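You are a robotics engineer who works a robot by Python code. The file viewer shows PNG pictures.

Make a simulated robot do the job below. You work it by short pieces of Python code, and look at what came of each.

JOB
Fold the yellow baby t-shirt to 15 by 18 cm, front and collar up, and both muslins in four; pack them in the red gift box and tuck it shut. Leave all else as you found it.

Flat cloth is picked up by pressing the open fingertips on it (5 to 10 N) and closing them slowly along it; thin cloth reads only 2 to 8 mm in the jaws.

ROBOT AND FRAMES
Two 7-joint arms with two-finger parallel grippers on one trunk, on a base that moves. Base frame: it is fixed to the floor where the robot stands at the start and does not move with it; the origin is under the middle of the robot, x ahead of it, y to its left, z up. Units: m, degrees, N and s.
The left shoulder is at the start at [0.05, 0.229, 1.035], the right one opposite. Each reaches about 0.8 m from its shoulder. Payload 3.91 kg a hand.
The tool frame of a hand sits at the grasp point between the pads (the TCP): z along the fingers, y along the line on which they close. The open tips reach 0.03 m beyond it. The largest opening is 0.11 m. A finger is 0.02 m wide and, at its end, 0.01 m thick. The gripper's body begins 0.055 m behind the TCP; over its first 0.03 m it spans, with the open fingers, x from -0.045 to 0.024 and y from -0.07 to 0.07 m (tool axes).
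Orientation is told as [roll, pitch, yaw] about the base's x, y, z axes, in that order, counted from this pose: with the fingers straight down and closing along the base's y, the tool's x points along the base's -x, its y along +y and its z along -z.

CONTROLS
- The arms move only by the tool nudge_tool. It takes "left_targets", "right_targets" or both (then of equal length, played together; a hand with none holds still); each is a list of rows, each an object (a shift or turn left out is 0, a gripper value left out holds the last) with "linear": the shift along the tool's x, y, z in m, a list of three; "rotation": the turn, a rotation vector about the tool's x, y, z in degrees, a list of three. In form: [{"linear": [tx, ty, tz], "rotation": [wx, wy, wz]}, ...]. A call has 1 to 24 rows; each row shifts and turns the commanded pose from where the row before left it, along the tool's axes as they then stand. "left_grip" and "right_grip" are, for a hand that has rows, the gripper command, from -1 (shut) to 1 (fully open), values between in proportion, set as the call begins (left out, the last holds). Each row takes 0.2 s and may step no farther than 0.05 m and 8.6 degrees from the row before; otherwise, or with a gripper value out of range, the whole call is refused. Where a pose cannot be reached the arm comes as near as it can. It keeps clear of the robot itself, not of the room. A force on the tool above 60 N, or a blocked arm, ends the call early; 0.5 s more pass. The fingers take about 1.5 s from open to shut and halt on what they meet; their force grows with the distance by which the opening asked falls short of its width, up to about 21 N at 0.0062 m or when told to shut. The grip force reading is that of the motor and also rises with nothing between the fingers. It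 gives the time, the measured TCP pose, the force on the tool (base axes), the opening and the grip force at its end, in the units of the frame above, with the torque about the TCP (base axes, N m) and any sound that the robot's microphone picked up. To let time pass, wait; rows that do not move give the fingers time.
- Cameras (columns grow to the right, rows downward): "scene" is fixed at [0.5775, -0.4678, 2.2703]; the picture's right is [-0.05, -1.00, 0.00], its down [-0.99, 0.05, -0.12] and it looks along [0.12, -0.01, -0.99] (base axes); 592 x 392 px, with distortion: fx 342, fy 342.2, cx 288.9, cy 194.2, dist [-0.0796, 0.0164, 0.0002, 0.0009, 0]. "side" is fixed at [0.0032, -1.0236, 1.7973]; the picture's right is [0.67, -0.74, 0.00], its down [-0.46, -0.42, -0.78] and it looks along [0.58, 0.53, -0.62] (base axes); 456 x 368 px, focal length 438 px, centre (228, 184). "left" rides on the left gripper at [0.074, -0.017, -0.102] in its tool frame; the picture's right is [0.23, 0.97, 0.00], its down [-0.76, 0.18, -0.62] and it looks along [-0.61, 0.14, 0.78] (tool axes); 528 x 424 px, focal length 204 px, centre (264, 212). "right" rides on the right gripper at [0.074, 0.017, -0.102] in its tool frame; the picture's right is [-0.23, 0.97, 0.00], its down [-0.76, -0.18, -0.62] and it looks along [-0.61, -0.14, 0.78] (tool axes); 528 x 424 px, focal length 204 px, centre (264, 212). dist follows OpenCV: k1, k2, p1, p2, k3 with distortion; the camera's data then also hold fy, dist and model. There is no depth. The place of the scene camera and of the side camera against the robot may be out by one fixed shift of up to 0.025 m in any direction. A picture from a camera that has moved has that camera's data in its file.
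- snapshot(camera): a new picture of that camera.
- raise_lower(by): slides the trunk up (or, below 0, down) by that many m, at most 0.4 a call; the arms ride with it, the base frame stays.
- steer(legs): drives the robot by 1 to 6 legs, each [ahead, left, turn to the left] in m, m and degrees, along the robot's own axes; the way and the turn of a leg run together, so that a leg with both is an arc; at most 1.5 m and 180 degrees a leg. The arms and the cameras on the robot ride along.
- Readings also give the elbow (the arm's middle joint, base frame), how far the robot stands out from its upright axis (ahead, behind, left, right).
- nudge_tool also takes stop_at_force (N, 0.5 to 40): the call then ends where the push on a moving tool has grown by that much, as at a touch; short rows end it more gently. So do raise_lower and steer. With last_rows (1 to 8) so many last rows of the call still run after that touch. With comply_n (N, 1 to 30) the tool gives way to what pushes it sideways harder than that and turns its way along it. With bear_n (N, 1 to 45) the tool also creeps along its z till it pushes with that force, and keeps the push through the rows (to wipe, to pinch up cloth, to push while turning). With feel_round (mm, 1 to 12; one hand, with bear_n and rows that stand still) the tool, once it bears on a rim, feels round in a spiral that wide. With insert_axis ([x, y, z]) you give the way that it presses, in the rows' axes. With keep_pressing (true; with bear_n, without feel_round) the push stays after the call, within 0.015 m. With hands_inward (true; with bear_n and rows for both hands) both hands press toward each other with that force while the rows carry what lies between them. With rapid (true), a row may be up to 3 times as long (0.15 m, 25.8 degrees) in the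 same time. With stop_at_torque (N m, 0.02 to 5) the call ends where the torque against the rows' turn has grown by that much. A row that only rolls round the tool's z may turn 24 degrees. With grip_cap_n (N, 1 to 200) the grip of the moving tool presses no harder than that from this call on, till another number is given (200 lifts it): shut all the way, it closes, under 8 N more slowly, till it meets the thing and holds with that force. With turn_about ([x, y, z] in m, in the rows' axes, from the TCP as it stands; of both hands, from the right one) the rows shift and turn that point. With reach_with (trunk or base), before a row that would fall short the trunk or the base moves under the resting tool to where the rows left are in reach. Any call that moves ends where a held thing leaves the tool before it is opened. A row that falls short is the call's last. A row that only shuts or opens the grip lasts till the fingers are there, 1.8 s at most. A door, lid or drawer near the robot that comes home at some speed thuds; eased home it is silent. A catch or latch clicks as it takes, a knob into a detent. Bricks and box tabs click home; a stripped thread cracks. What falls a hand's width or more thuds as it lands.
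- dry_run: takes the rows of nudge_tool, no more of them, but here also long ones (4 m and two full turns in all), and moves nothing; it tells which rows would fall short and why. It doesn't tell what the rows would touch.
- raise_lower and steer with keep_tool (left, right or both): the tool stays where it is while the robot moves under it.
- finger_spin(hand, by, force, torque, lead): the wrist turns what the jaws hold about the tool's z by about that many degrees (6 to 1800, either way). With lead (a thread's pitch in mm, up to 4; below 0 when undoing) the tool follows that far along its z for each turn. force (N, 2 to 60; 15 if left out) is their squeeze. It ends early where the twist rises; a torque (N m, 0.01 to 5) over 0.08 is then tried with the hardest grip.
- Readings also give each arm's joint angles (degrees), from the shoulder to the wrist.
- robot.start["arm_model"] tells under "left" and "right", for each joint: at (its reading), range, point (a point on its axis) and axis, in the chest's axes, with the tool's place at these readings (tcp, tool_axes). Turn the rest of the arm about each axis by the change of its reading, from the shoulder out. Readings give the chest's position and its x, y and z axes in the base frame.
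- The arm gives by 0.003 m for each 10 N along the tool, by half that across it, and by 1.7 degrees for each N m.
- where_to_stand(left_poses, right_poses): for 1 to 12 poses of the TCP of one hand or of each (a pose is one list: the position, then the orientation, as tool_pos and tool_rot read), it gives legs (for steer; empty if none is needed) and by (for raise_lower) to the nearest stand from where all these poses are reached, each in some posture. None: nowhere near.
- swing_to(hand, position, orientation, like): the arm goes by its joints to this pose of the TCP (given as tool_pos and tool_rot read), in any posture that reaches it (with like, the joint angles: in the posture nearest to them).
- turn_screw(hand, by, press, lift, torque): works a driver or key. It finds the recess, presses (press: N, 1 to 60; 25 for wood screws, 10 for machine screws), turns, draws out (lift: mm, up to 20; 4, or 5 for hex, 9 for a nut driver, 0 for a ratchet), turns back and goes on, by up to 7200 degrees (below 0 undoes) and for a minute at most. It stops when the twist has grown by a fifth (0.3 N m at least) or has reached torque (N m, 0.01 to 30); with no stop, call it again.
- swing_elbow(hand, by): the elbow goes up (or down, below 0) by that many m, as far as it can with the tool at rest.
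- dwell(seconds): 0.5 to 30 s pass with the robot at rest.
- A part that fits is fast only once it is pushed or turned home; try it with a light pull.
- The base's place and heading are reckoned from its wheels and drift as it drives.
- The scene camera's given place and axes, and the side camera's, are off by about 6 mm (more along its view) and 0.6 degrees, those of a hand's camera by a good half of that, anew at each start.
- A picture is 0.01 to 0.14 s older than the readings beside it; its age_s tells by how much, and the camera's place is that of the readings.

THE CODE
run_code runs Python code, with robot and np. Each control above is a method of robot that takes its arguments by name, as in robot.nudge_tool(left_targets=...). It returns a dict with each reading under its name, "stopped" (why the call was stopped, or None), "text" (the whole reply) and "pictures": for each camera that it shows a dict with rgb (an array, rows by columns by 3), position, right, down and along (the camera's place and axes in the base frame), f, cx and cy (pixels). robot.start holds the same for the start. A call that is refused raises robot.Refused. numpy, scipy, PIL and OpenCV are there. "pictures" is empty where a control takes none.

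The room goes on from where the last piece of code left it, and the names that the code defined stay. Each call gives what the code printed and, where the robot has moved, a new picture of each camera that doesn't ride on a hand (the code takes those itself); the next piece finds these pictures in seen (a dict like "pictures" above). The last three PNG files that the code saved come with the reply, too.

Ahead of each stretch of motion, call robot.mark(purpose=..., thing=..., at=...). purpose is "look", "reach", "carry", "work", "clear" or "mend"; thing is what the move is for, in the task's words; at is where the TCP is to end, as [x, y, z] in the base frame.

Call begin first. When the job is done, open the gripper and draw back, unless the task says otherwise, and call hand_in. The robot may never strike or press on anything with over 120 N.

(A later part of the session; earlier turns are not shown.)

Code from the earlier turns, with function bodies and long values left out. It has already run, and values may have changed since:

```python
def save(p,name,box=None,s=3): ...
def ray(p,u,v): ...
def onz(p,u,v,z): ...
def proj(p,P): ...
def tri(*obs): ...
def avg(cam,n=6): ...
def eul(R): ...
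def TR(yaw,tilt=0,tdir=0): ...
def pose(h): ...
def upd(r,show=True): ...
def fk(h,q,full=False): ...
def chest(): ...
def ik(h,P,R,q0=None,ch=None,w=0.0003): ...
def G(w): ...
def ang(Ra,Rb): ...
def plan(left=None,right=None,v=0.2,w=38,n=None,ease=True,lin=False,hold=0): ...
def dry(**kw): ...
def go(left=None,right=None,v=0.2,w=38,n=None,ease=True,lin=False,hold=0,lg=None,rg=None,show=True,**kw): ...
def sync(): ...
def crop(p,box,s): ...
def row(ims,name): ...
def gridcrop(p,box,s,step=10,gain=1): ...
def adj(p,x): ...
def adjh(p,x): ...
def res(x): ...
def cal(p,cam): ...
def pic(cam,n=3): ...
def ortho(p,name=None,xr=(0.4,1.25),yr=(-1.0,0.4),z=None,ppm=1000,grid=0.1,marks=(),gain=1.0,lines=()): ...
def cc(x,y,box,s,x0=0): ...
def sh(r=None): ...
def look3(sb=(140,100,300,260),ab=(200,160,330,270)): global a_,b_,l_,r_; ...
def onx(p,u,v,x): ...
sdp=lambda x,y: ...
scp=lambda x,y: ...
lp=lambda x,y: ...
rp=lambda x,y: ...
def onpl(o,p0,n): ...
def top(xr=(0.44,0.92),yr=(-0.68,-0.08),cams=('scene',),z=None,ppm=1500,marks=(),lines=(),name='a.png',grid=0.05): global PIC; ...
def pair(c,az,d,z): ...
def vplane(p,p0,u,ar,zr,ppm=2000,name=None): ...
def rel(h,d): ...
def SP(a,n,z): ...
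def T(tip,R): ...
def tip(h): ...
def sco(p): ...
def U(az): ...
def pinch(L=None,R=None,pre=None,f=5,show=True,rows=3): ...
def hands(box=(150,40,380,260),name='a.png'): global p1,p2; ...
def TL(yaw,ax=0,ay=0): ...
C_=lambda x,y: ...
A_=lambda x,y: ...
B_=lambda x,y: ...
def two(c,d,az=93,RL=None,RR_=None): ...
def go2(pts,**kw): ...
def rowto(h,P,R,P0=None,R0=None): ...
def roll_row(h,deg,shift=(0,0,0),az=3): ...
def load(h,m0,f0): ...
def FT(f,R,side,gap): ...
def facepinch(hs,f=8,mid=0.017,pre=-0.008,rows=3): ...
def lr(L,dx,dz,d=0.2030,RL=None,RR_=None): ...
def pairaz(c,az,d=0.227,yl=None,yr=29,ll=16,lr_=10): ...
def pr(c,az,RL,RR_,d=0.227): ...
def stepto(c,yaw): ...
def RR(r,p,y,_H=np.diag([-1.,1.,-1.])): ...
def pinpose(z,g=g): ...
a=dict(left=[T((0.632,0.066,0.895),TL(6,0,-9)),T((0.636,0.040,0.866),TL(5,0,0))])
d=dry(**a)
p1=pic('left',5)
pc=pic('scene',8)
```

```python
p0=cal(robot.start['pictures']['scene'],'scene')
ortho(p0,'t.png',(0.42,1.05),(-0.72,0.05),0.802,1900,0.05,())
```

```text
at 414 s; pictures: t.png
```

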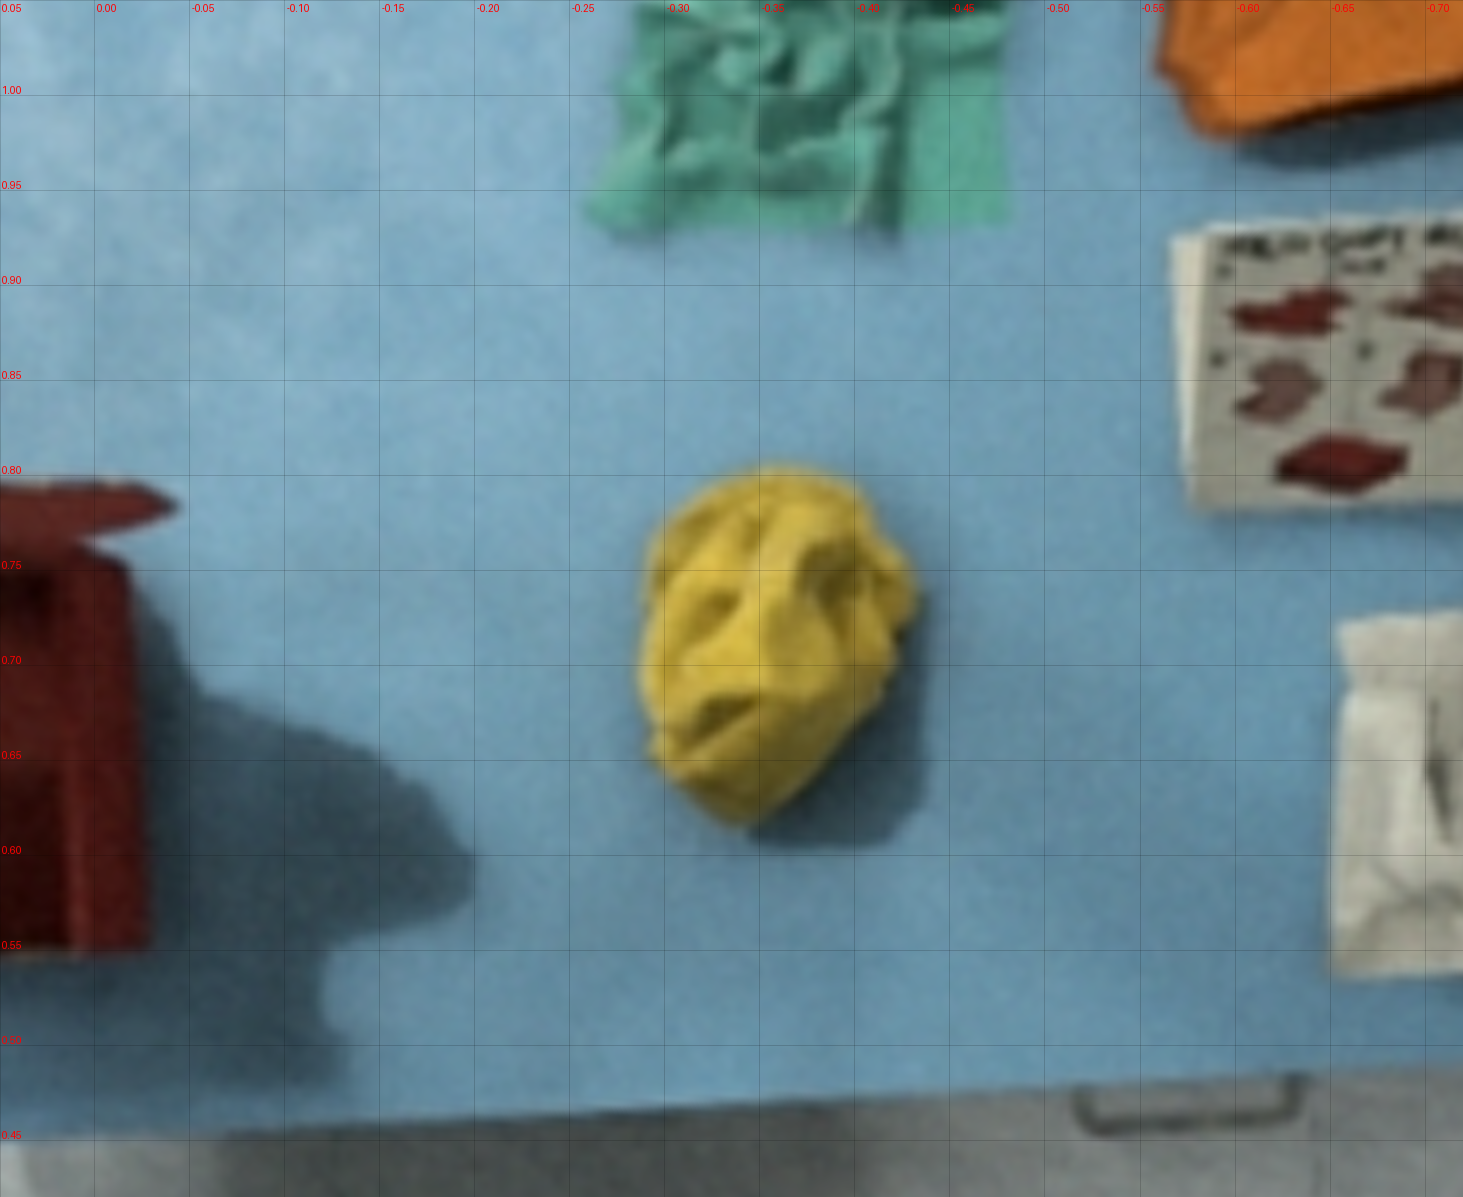

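```python
robot.mark(purpose='mend',thing='yellow t-shirt, sleeve that slid out',at=[0.65,0.135,1.01])
a=dict(left=[T((0.640,0.080,0.915),TL(8,0,-8)),T((0.645,0.122,0.96),TR(20,12,110)),T((0.647,0.138,0.982),TR(38,14,125))])
down=[T((0.645,0.130,0.955),TR(38,15,120)),T((0.640,0.108,0.928),TR(35,15,112)),T((0.638,0.078,0.903),TR(25,12,100)),T((0.641,0.048,0.872),TL(12,0,-2))]
d=dry(left=a['left']+down)
if 'every row' in d['text']:
    r=go(**a,v=0.10,w=35);print(tip('left'))
    p1=pic('left',3);pc=pic('scene',4)
    row([gridcrop(p1,(120,0,400,250),3.6,20,1.6),ortho(pc,None,(0.52,0.78),(-0.04,0.26),0.84,3300,0.02,(),gain=1.6)],'h.png')
```

```text
dry 12 rows: every row is in reach
t 416.5 stop None
  left [0.6511, 0.1326, 1.0116] [13.7, -0.6, 37.8] F [-0.2, 0.1, -0.8] gap 0.0058 gf 20.5 q [104, 70, -105, 103, 88, -100, 67] el [0.41 0.23 1.21]
  right [0.7372, -0.4861, 0.9052] [1.8, 0.1, -6.0] F [0.1, 0.2, -0.3] gap 0.0403 gf 0.1 q [78, 48, -90, 100, -98, 81, -119] el [ 0.55 -0.73  1.14]
  !! ["left joints allow a turn about the tool's z of: [240.0, -100.0]"]
[0.64698637 0.13840123 0.98245512]
at 417 s; pictures: scene, side, h.png
```

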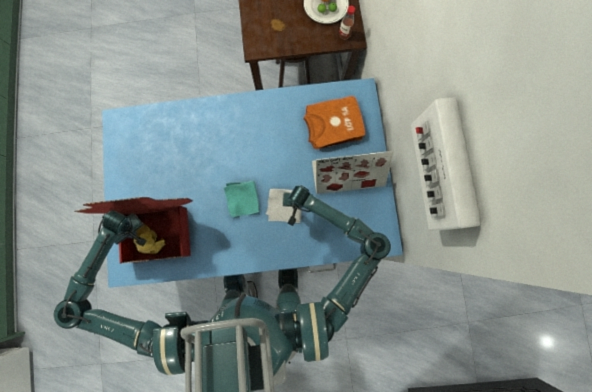

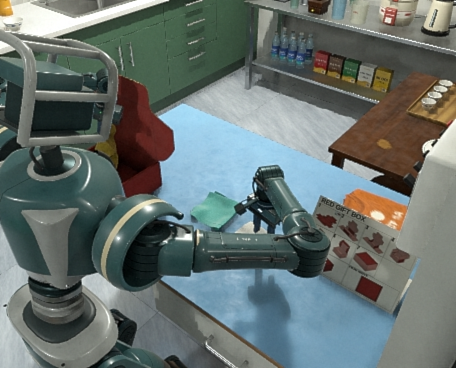

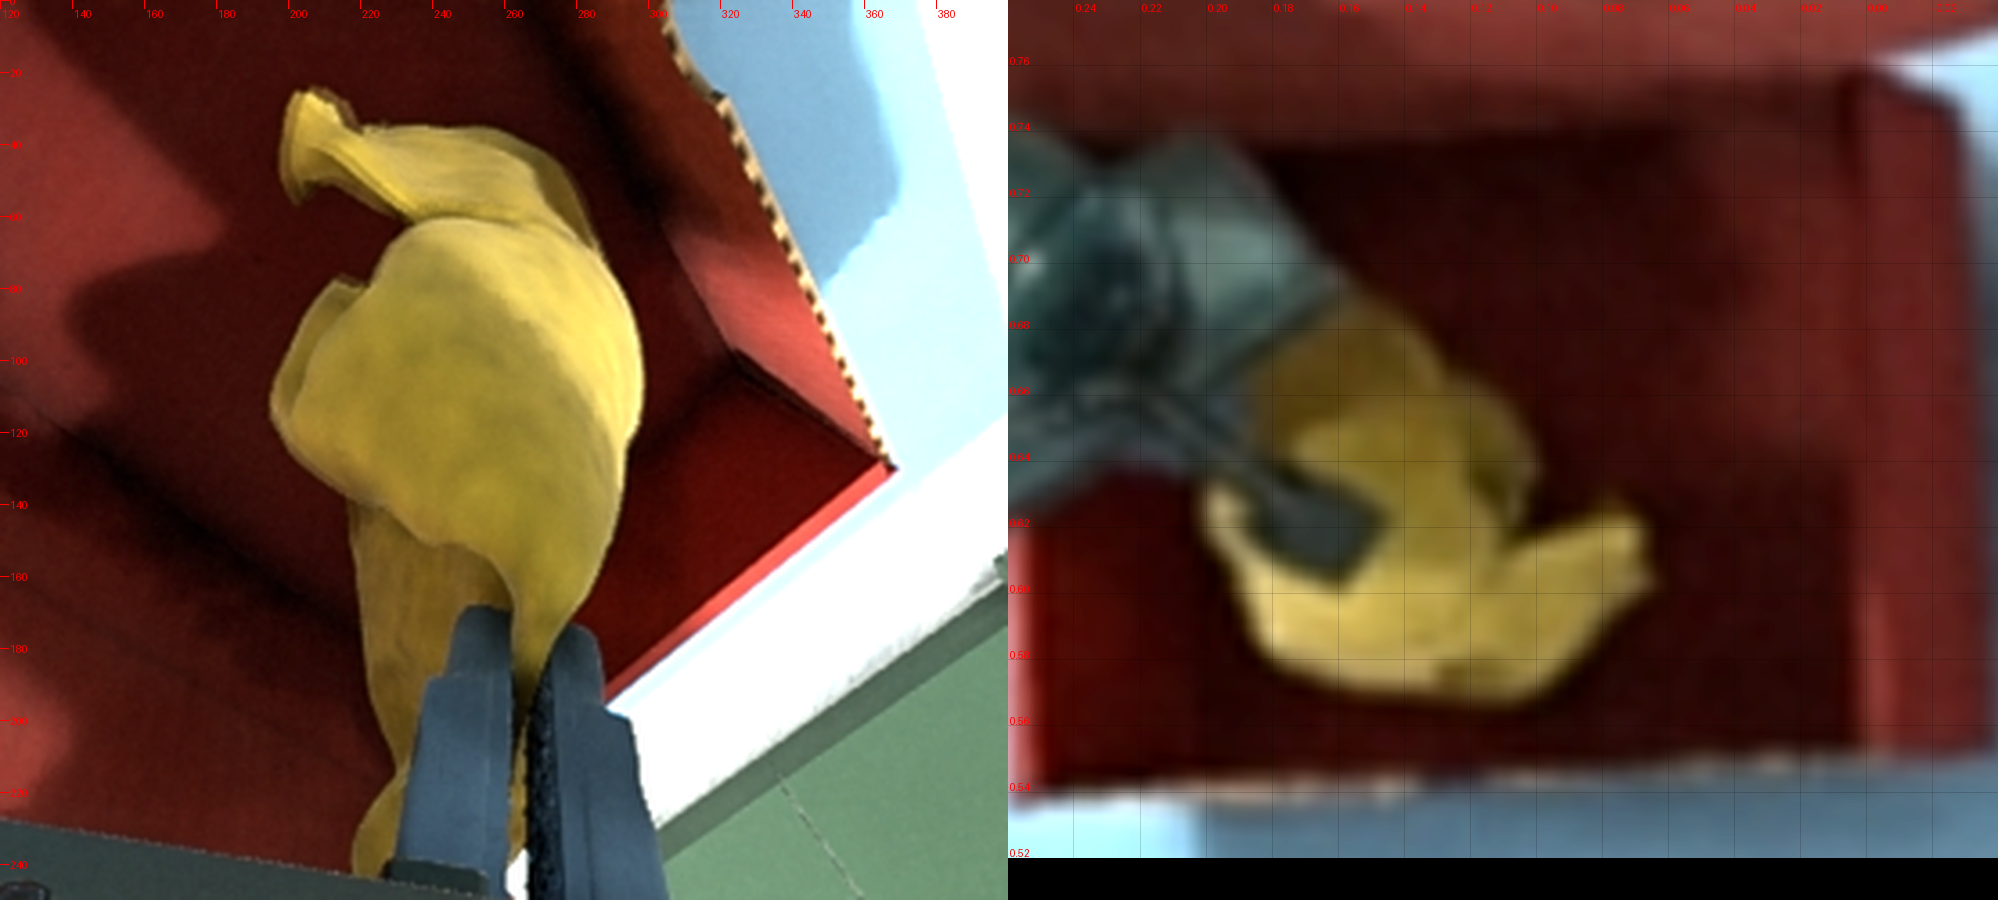

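```python
down=[T((0.646,0.134,0.955),TR(38,15,120)),T((0.642,0.114,0.926),TR(37,15,112)),T((0.639,0.085,0.899),TR(30,13,102))]
r=go(left=down,v=0.08,w=30);print(tip('left'))
p1=pic('left',3);pc=pic('scene',4)
row([gridcrop(p1,(140,0,420,250),3.6,20,1.8),ortho(pc,None,(0.52,0.78),(-0.04,0.26),0.82,3300,0.02,(),gain=1.6)],'h.png')
ortho(p1,'t.png',(0.52,0.78),(-0.04,0.24),0.808,3300,0.02,(),gain=2.0)
```

```text
t 419.2 stop None
  left [0.6399, 0.0783, 0.9274] [12.4, -4.2, 29.7] F [-0.5, 0.0, -0.4] gap 0.0058 gf 21.5 q [96, 67, -111, 113, 79, -86, 75] el [0.42 0.22 1.19]
  right [0.7372, -0.4861, 0.9052] [1.8, 0.1, -5.9] F [0.0, 0.2, -0.2] gap 0.0403 gf 0.0 q [78, 48, -90, 100, -98, 81, -119] el [ 0.55 -0.73  1.14]
  !! ["left joints allow a turn about the tool's z of: [240.0, -90.0]"]
[0.63857221 0.08495898 0.89817852]
at 419 s; pictures: scene, side, h.png, t.png
```

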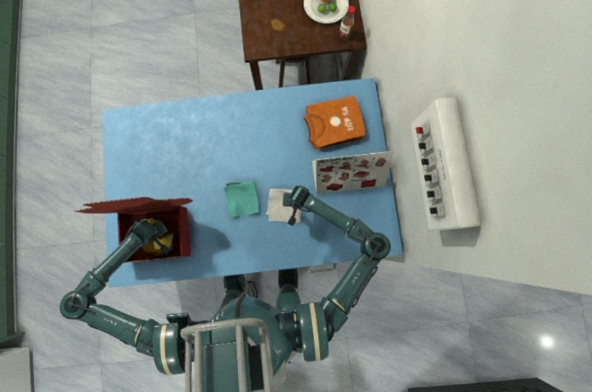

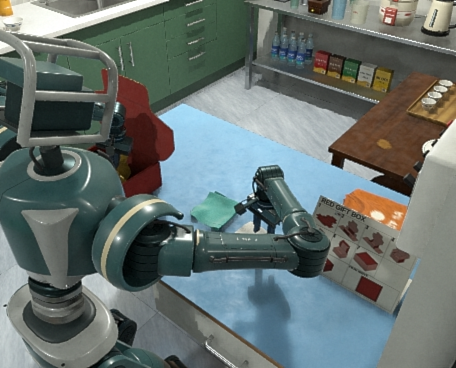

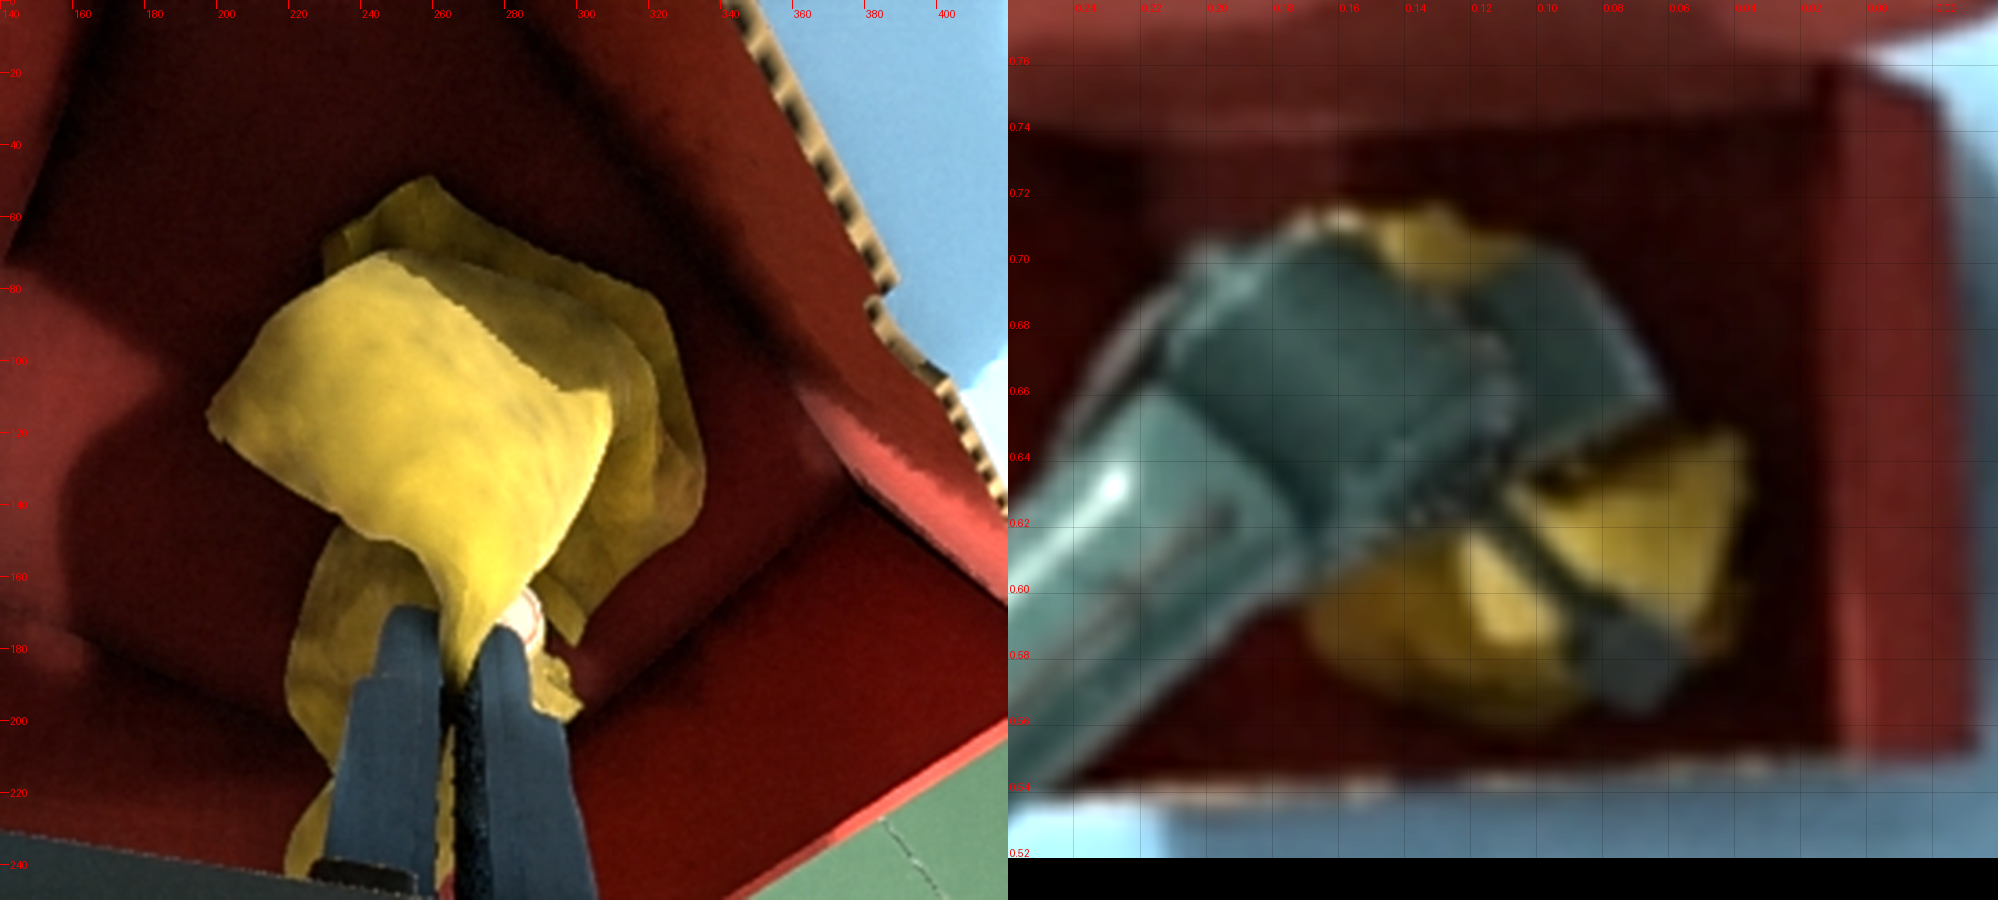

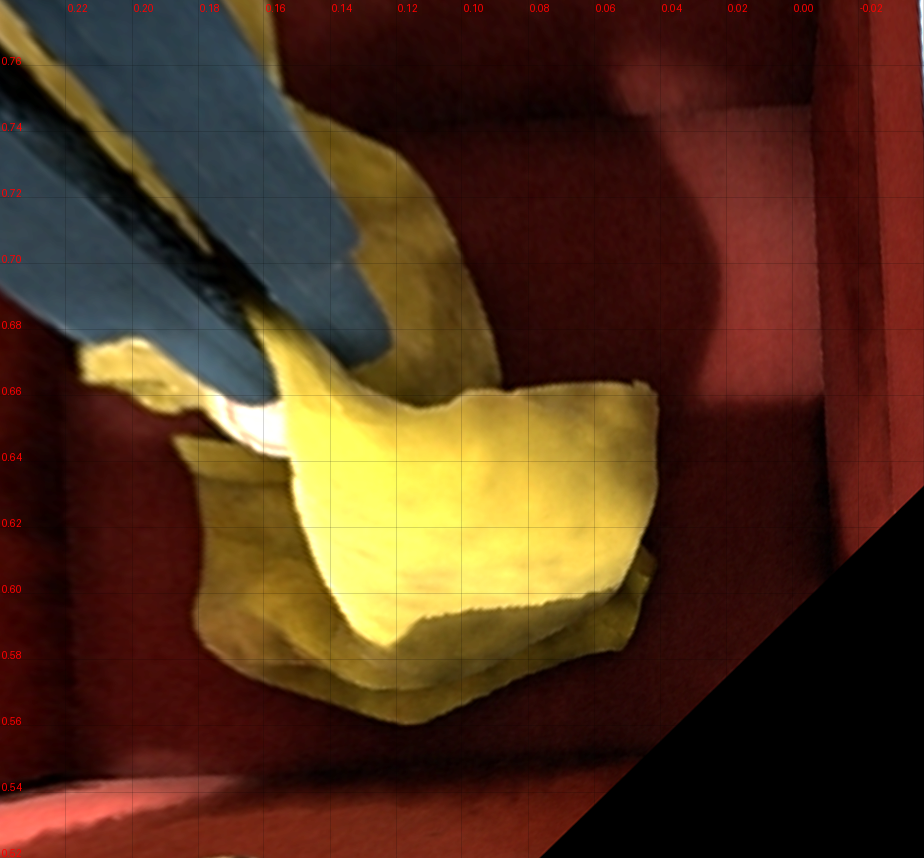

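```python
a=dict(left=[T((0.644,0.112,0.94),TR(38,13,110)),T((0.649,0.118,0.976),TR(44,14,115)),T((0.652,0.075,0.978),TR(42,14,110)),T((0.653,0.040,0.977),TR(26,15,100)),T((0.653,0.020,0.976),TR(8,15,93))])
feed=[T((0.653,0.016,0.945),TL(6,0,-17)),T((0.653,0.018,0.905),TL(4,0,-14)),T((0.653,0.024,0.865),TL(3,0,-2)),T((0.653,0.032,0.82),TL(3,0,12))]
d=dry(left=a['left']+feed)
if 'every row' in d['text']:
    r=go(**a,v=0.08,w=30);print(tip('left'))
    p1=pic('left',3);pc=pic('scene',4)
    row([gridcrop(p1,(120,0,400,250),3.6,20,1.6),ortho(pc,None,(0.52,0.78),(-0.08,0.22),0.86,3300,0.02,(),gain=1.6)],'h.png')
```

```text
dry 14 rows: every row is in reach
t 422.6 stop None
  left [0.6534, 0.0125, 1.0056] [15.1, -1.4, 7.8] F [-0.5, -0.2, -0.9] gap 0.0058 gf 21.0 q [104, 57, -106, 116, 87, -96, 63] el [0.47 0.19 1.22]
  right [0.7371, -0.486, 0.9052] [1.8, 0.1, -6.0] F [0.0, 0.1, -0.2] gap 0.0403 gf 0.1 q [78, 48, -90, 100, -98, 81, -119] el [ 0.55 -0.73  1.14]
  !! ["left joints allow a turn about the tool's z of: [230.0, -110.0]"]
[0.65304048 0.02033887 0.97664447]
at 424 s; pictures: scene, side, h.png
```

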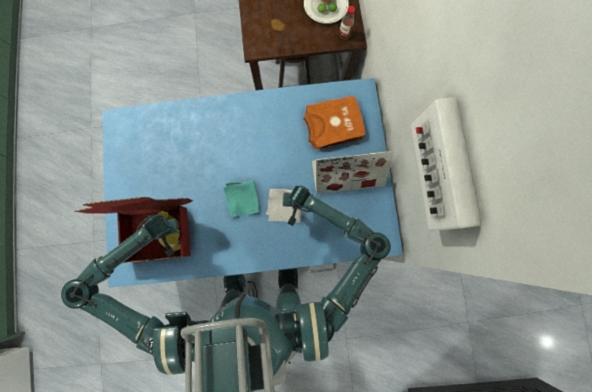

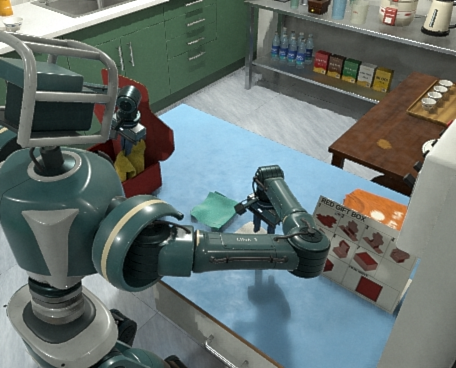

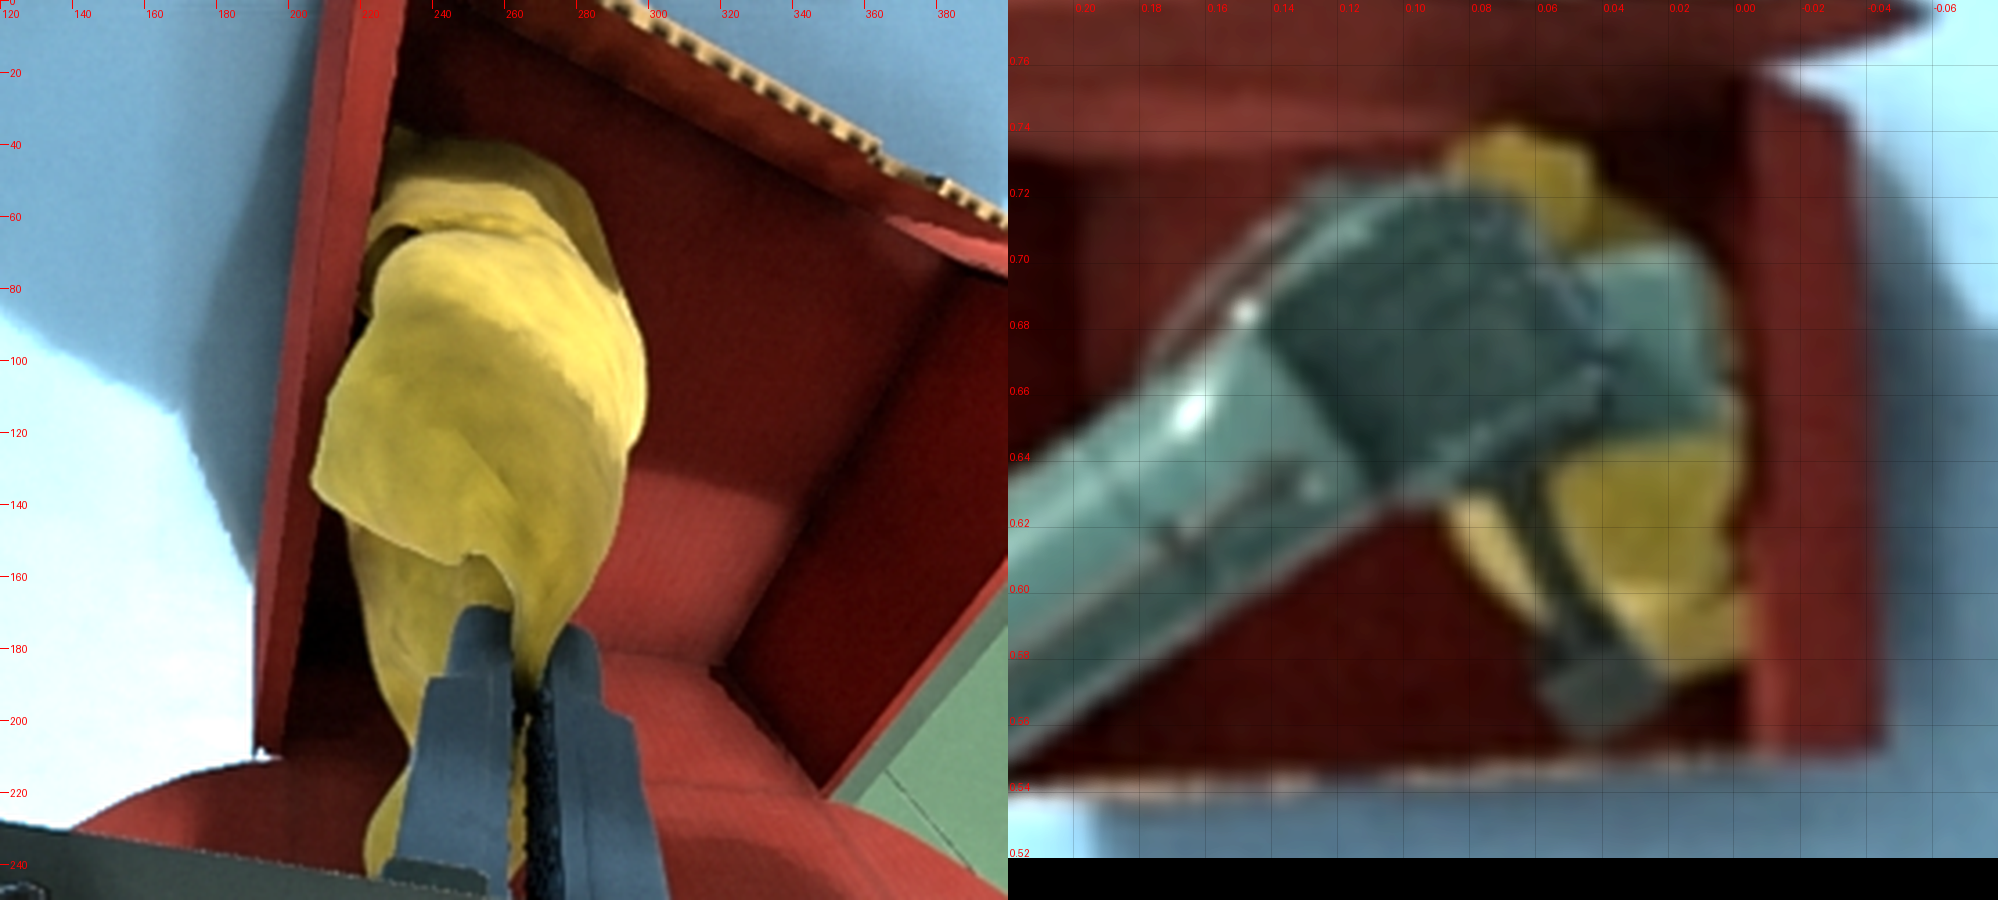

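```python
feed=[T((0.652,0.006,0.962),TL(8,0,-13)),T((0.651,0.004,0.938),TL(8,0,-17)),T((0.650,0.008,0.912),TL(7,0,-17))]
r=go(left=feed,v=0.06,w=30);print(tip('left'))
p1=pic('left',3);pc=pic('scene',4)
row([gridcrop(p1,(150,0,430,250),3.6,20,1.7),ortho(pc,None,(0.52,0.78),(-0.08,0.22),0.82,3300,0.02,(),gain=1.6)],'h.png')
ortho(p1,'t.png',(0.52,0.78),(-0.04,0.24),0.808,3300,0.02,(),gain=2.0)
```

```text
t 426.3 stop None
  left [0.6503, -0.0011, 0.9407] [16.6, -1.8, 6.8] F [-0.7, -0.3, -0.5] gap 0.0058 gf 20.6 q [98, 53, -111, 116, 80, -89, 68] el [0.49 0.18 1.2 ]
  right [0.7372, -0.4861, 0.9052] [1.8, 0.1, -6.0] F [0.1, 0.1, -0.1] gap 0.0403 gf 0.0 q [78, 48, -90, 100, -98, 81, -119] el [ 0.55 -0.73  1.14]
  !! ["left joints allow a turn about the tool's z of: [240.0, -100.0]"]
[0.6501819  0.00751729 0.91196451]
at 426 s; pictures: scene, side, h.png, t.png
```

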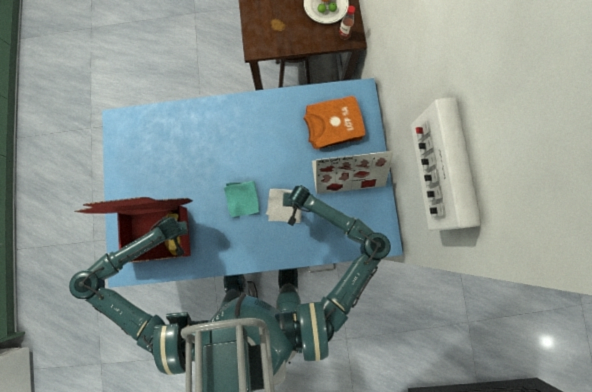

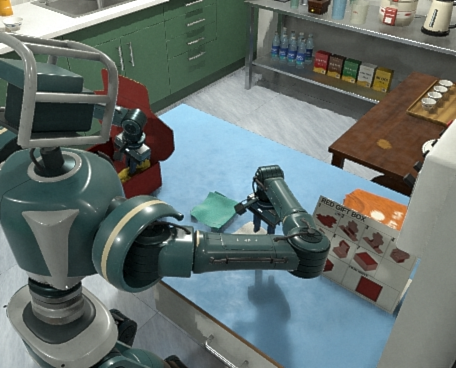

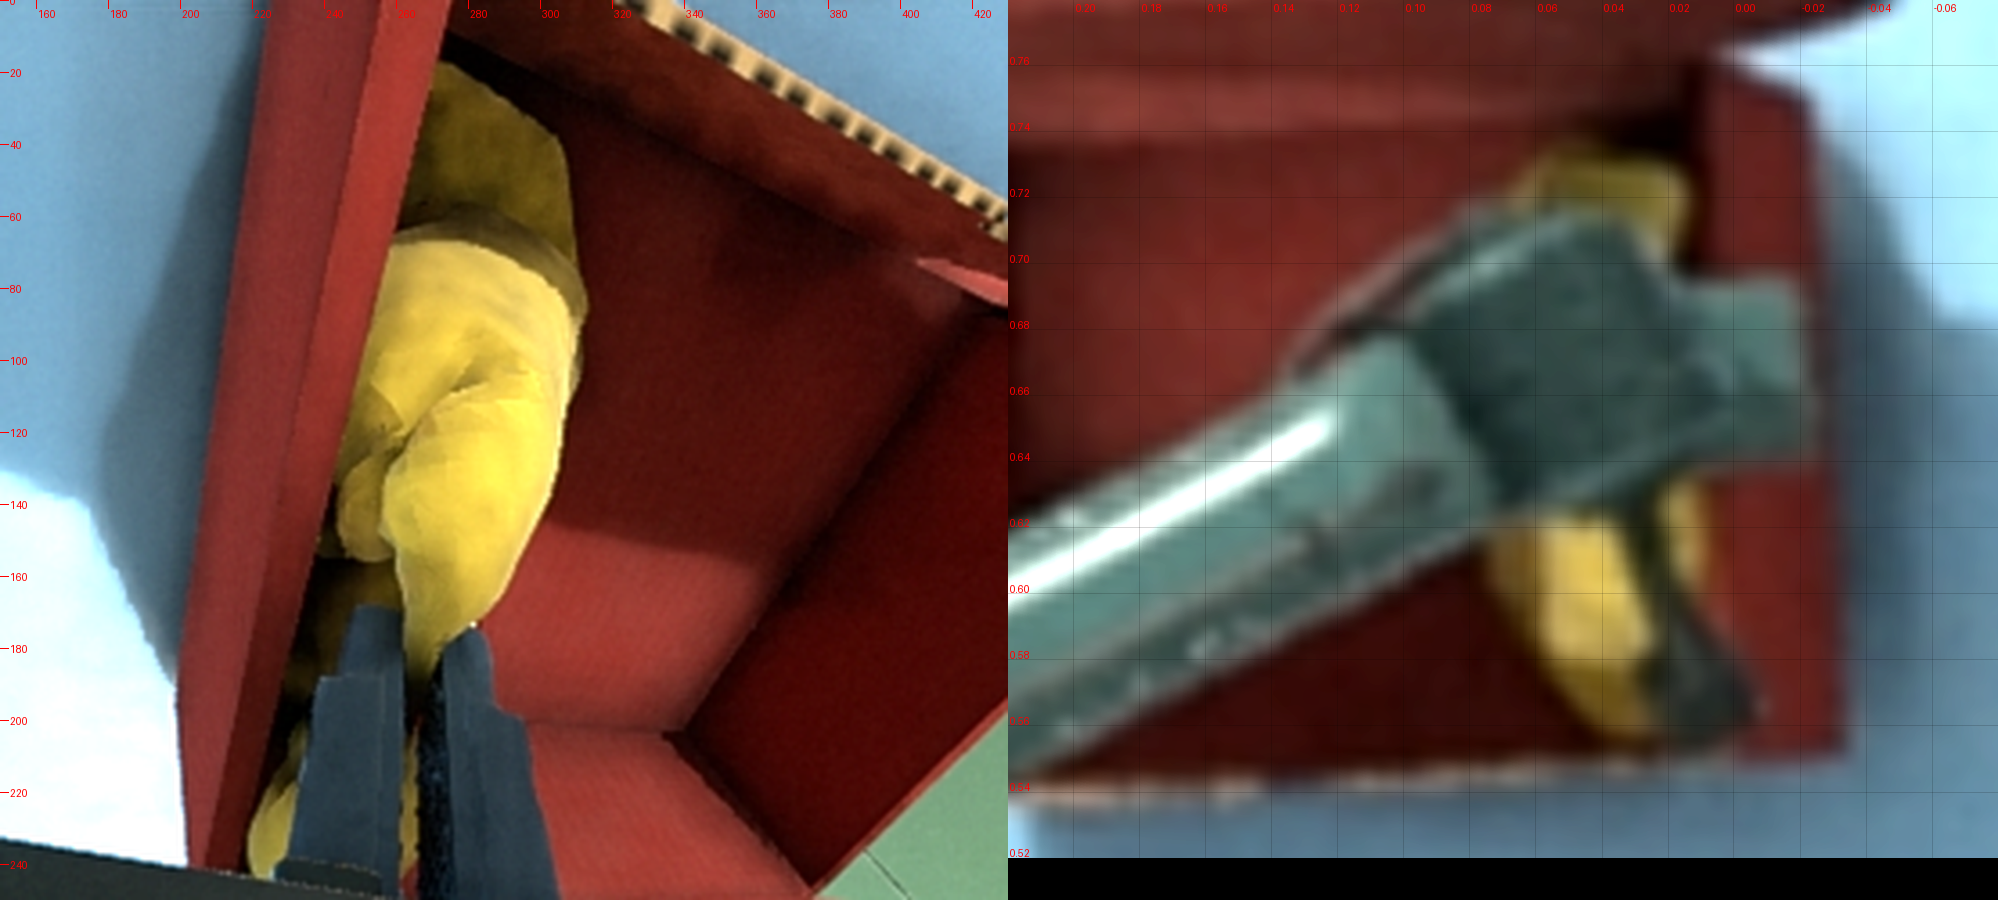

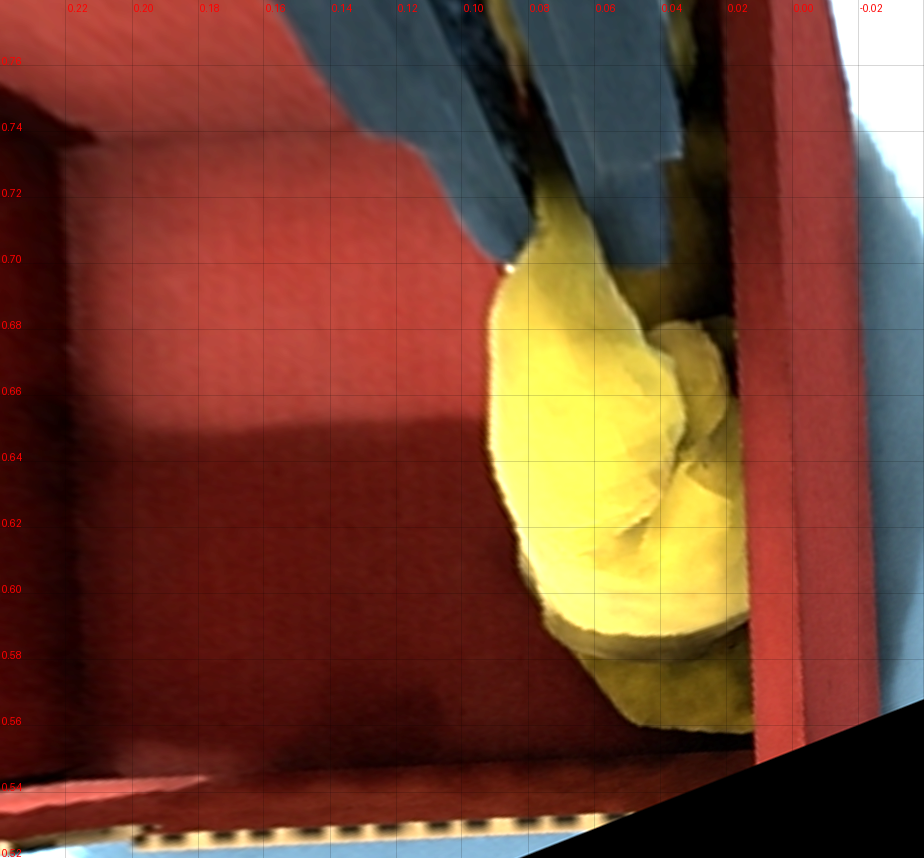

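```python
a=dict(left=[T((0.651,0.025,0.95),TL(8,0,-15)),T((0.651,0.065,0.982),TL(12,0,-14)),T((0.650,0.125,0.984),TR(20,15,105)),T((0.649,0.155,0.980),TR(24,16,108))])
d=dry(**a)
if 'every row' in d['text']:
    r=go(**a,v=0.09,w=30);print(tip('left'))
    p1=pic('left',3);pc=pic('scene',4)
    row([gridcrop(p1,(120,0,400,250),3.6,20,1.6),ortho(pc,None,(0.52,0.78),(-0.04,0.26),0.84,3300,0.02,(),gain=1.6)],'h.png')
```

```text
dry 6 rows: every row is in reach
t 429.2 stop None
  left [0.6515, 0.1476, 1.0086] [16.0, -1.9, 23.4] F [-0.3, -0.3, -1.1] gap 0.0058 gf 21.7 q [107, 72, -108, 105, 83, -98, 53] el [0.4  0.23 1.21]
  right [0.7371, -0.486, 0.9053] [1.8, 0.1, -6.0] F [0.2, 0.2, -0.2] gap 0.0403 gf 0.0 q [78, 48, -90, 100, -98, 81, -119] el [ 0.55 -0.73  1.14]
  !! ["left joints allow a turn about the tool's z of: [220.0, -120.0]"]
[0.64909342 0.15556875 0.979778  ]
at 432 s; pictures: scene, side, h.png
```

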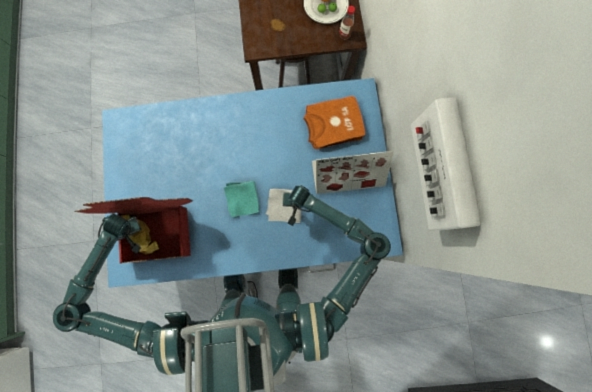

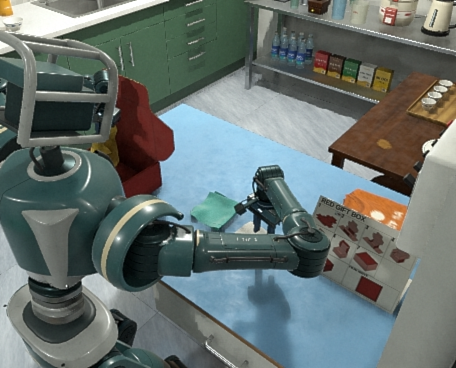

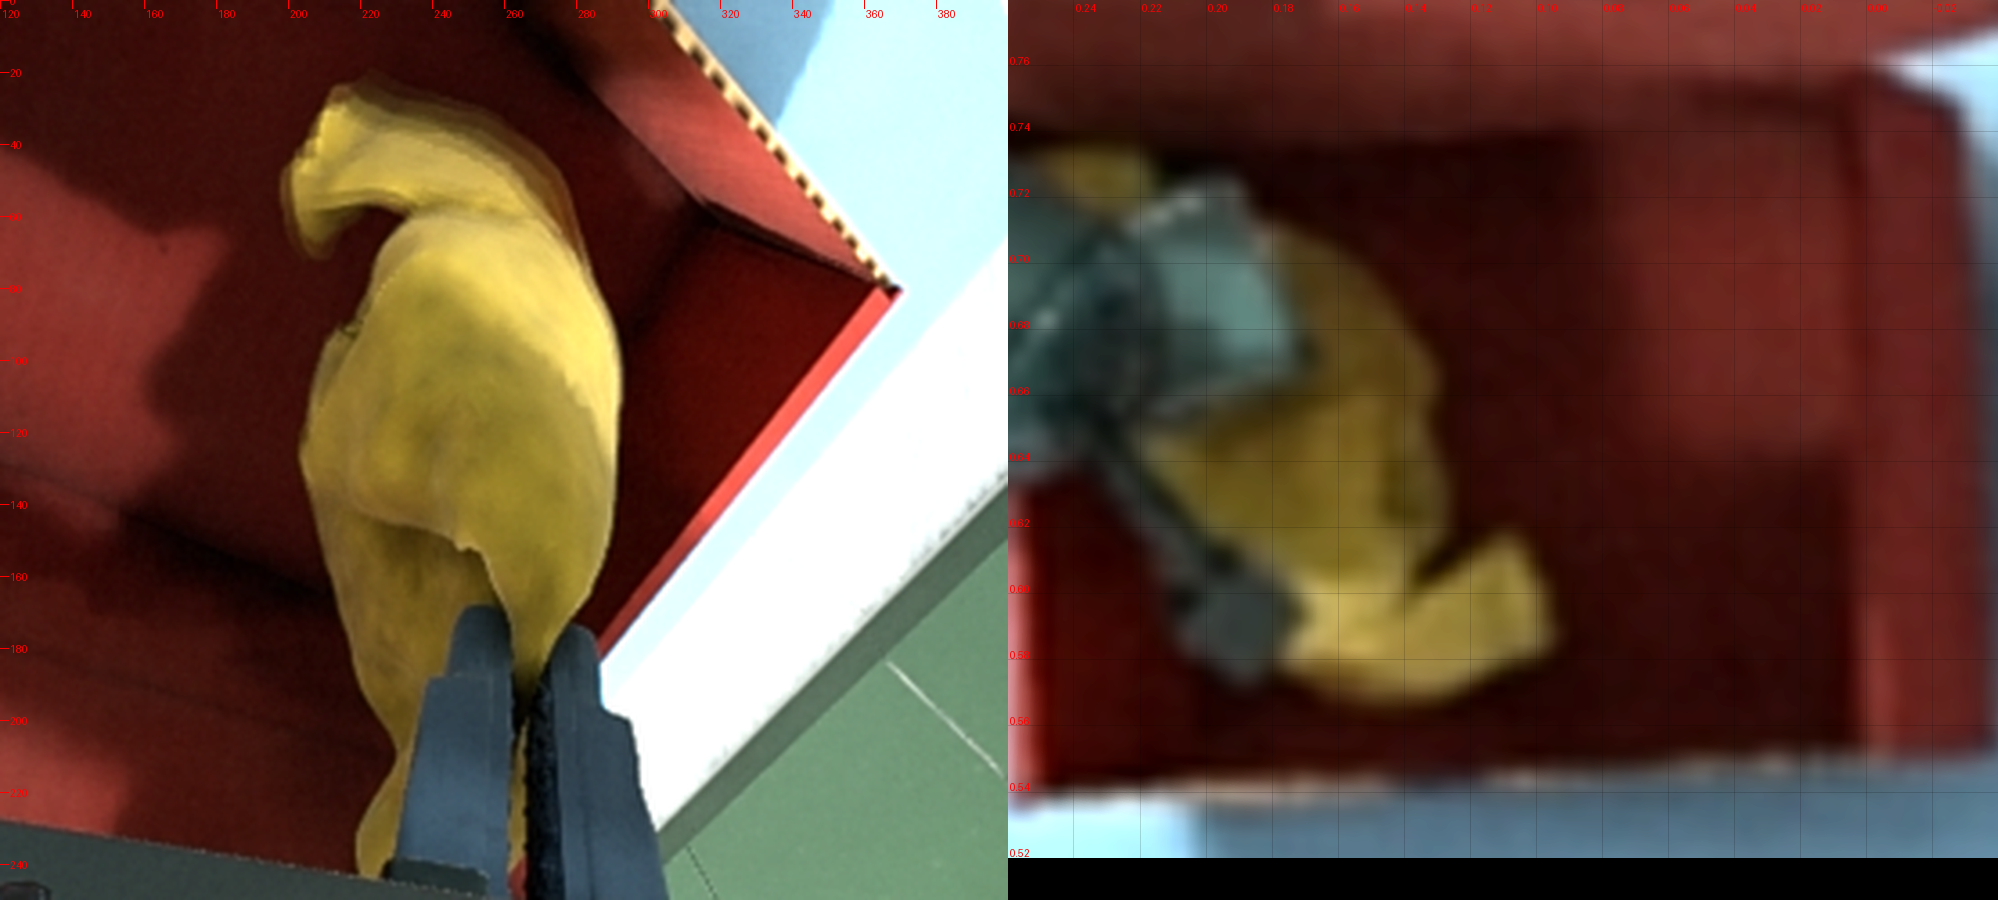

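```python
down=[T((0.648,0.150,0.956),TR(24,17,105)),T((0.645,0.124,0.929),TR(22,17,100)),T((0.642,0.085,0.899),TR(14,13,95)),T((0.643,0.046,0.864),TL(6,0,-1))]
d=dry(left=down)
if 'every row' in d['text']:
    r=go(left=down,v=0.08,w=30);print(tip('left'))
    p1=pic('left',3);pc=pic('scene',4)
    row([gridcrop(p1,(170,0,450,250),3.6,20,1.7),ortho(p1,None,(0.52,0.78),(-0.04,0.24),0.812,3300,0.02,(),gain=1.9)],'h.png')
```

```text
dry 6 rows: every row is in reach
t 434.2 stop None
  left [0.6438, 0.0448, 0.894] [1.0, 0.1, 6.2] F [-0.1, 0.2, 0.2] gap 0.0054 gf 20.8 q [92, 67, -111, 112, 82, -72, 49] el [0.42 0.22 1.18]
  right [0.7373, -0.486, 0.9051] [1.8, 0.1, -5.9] F [0.2, 0.1, -0.3] gap 0.0403 gf 0.1 q [78, 48, -90, 100, -98, 81, -119] el [ 0.55 -0.73  1.14]
  !! ["left joints allow a turn about the tool's z of: [220.0, -120.0]"]
[0.64369141 0.04531486 0.86400461]
at 434 s; pictures: scene, side, h.png
```

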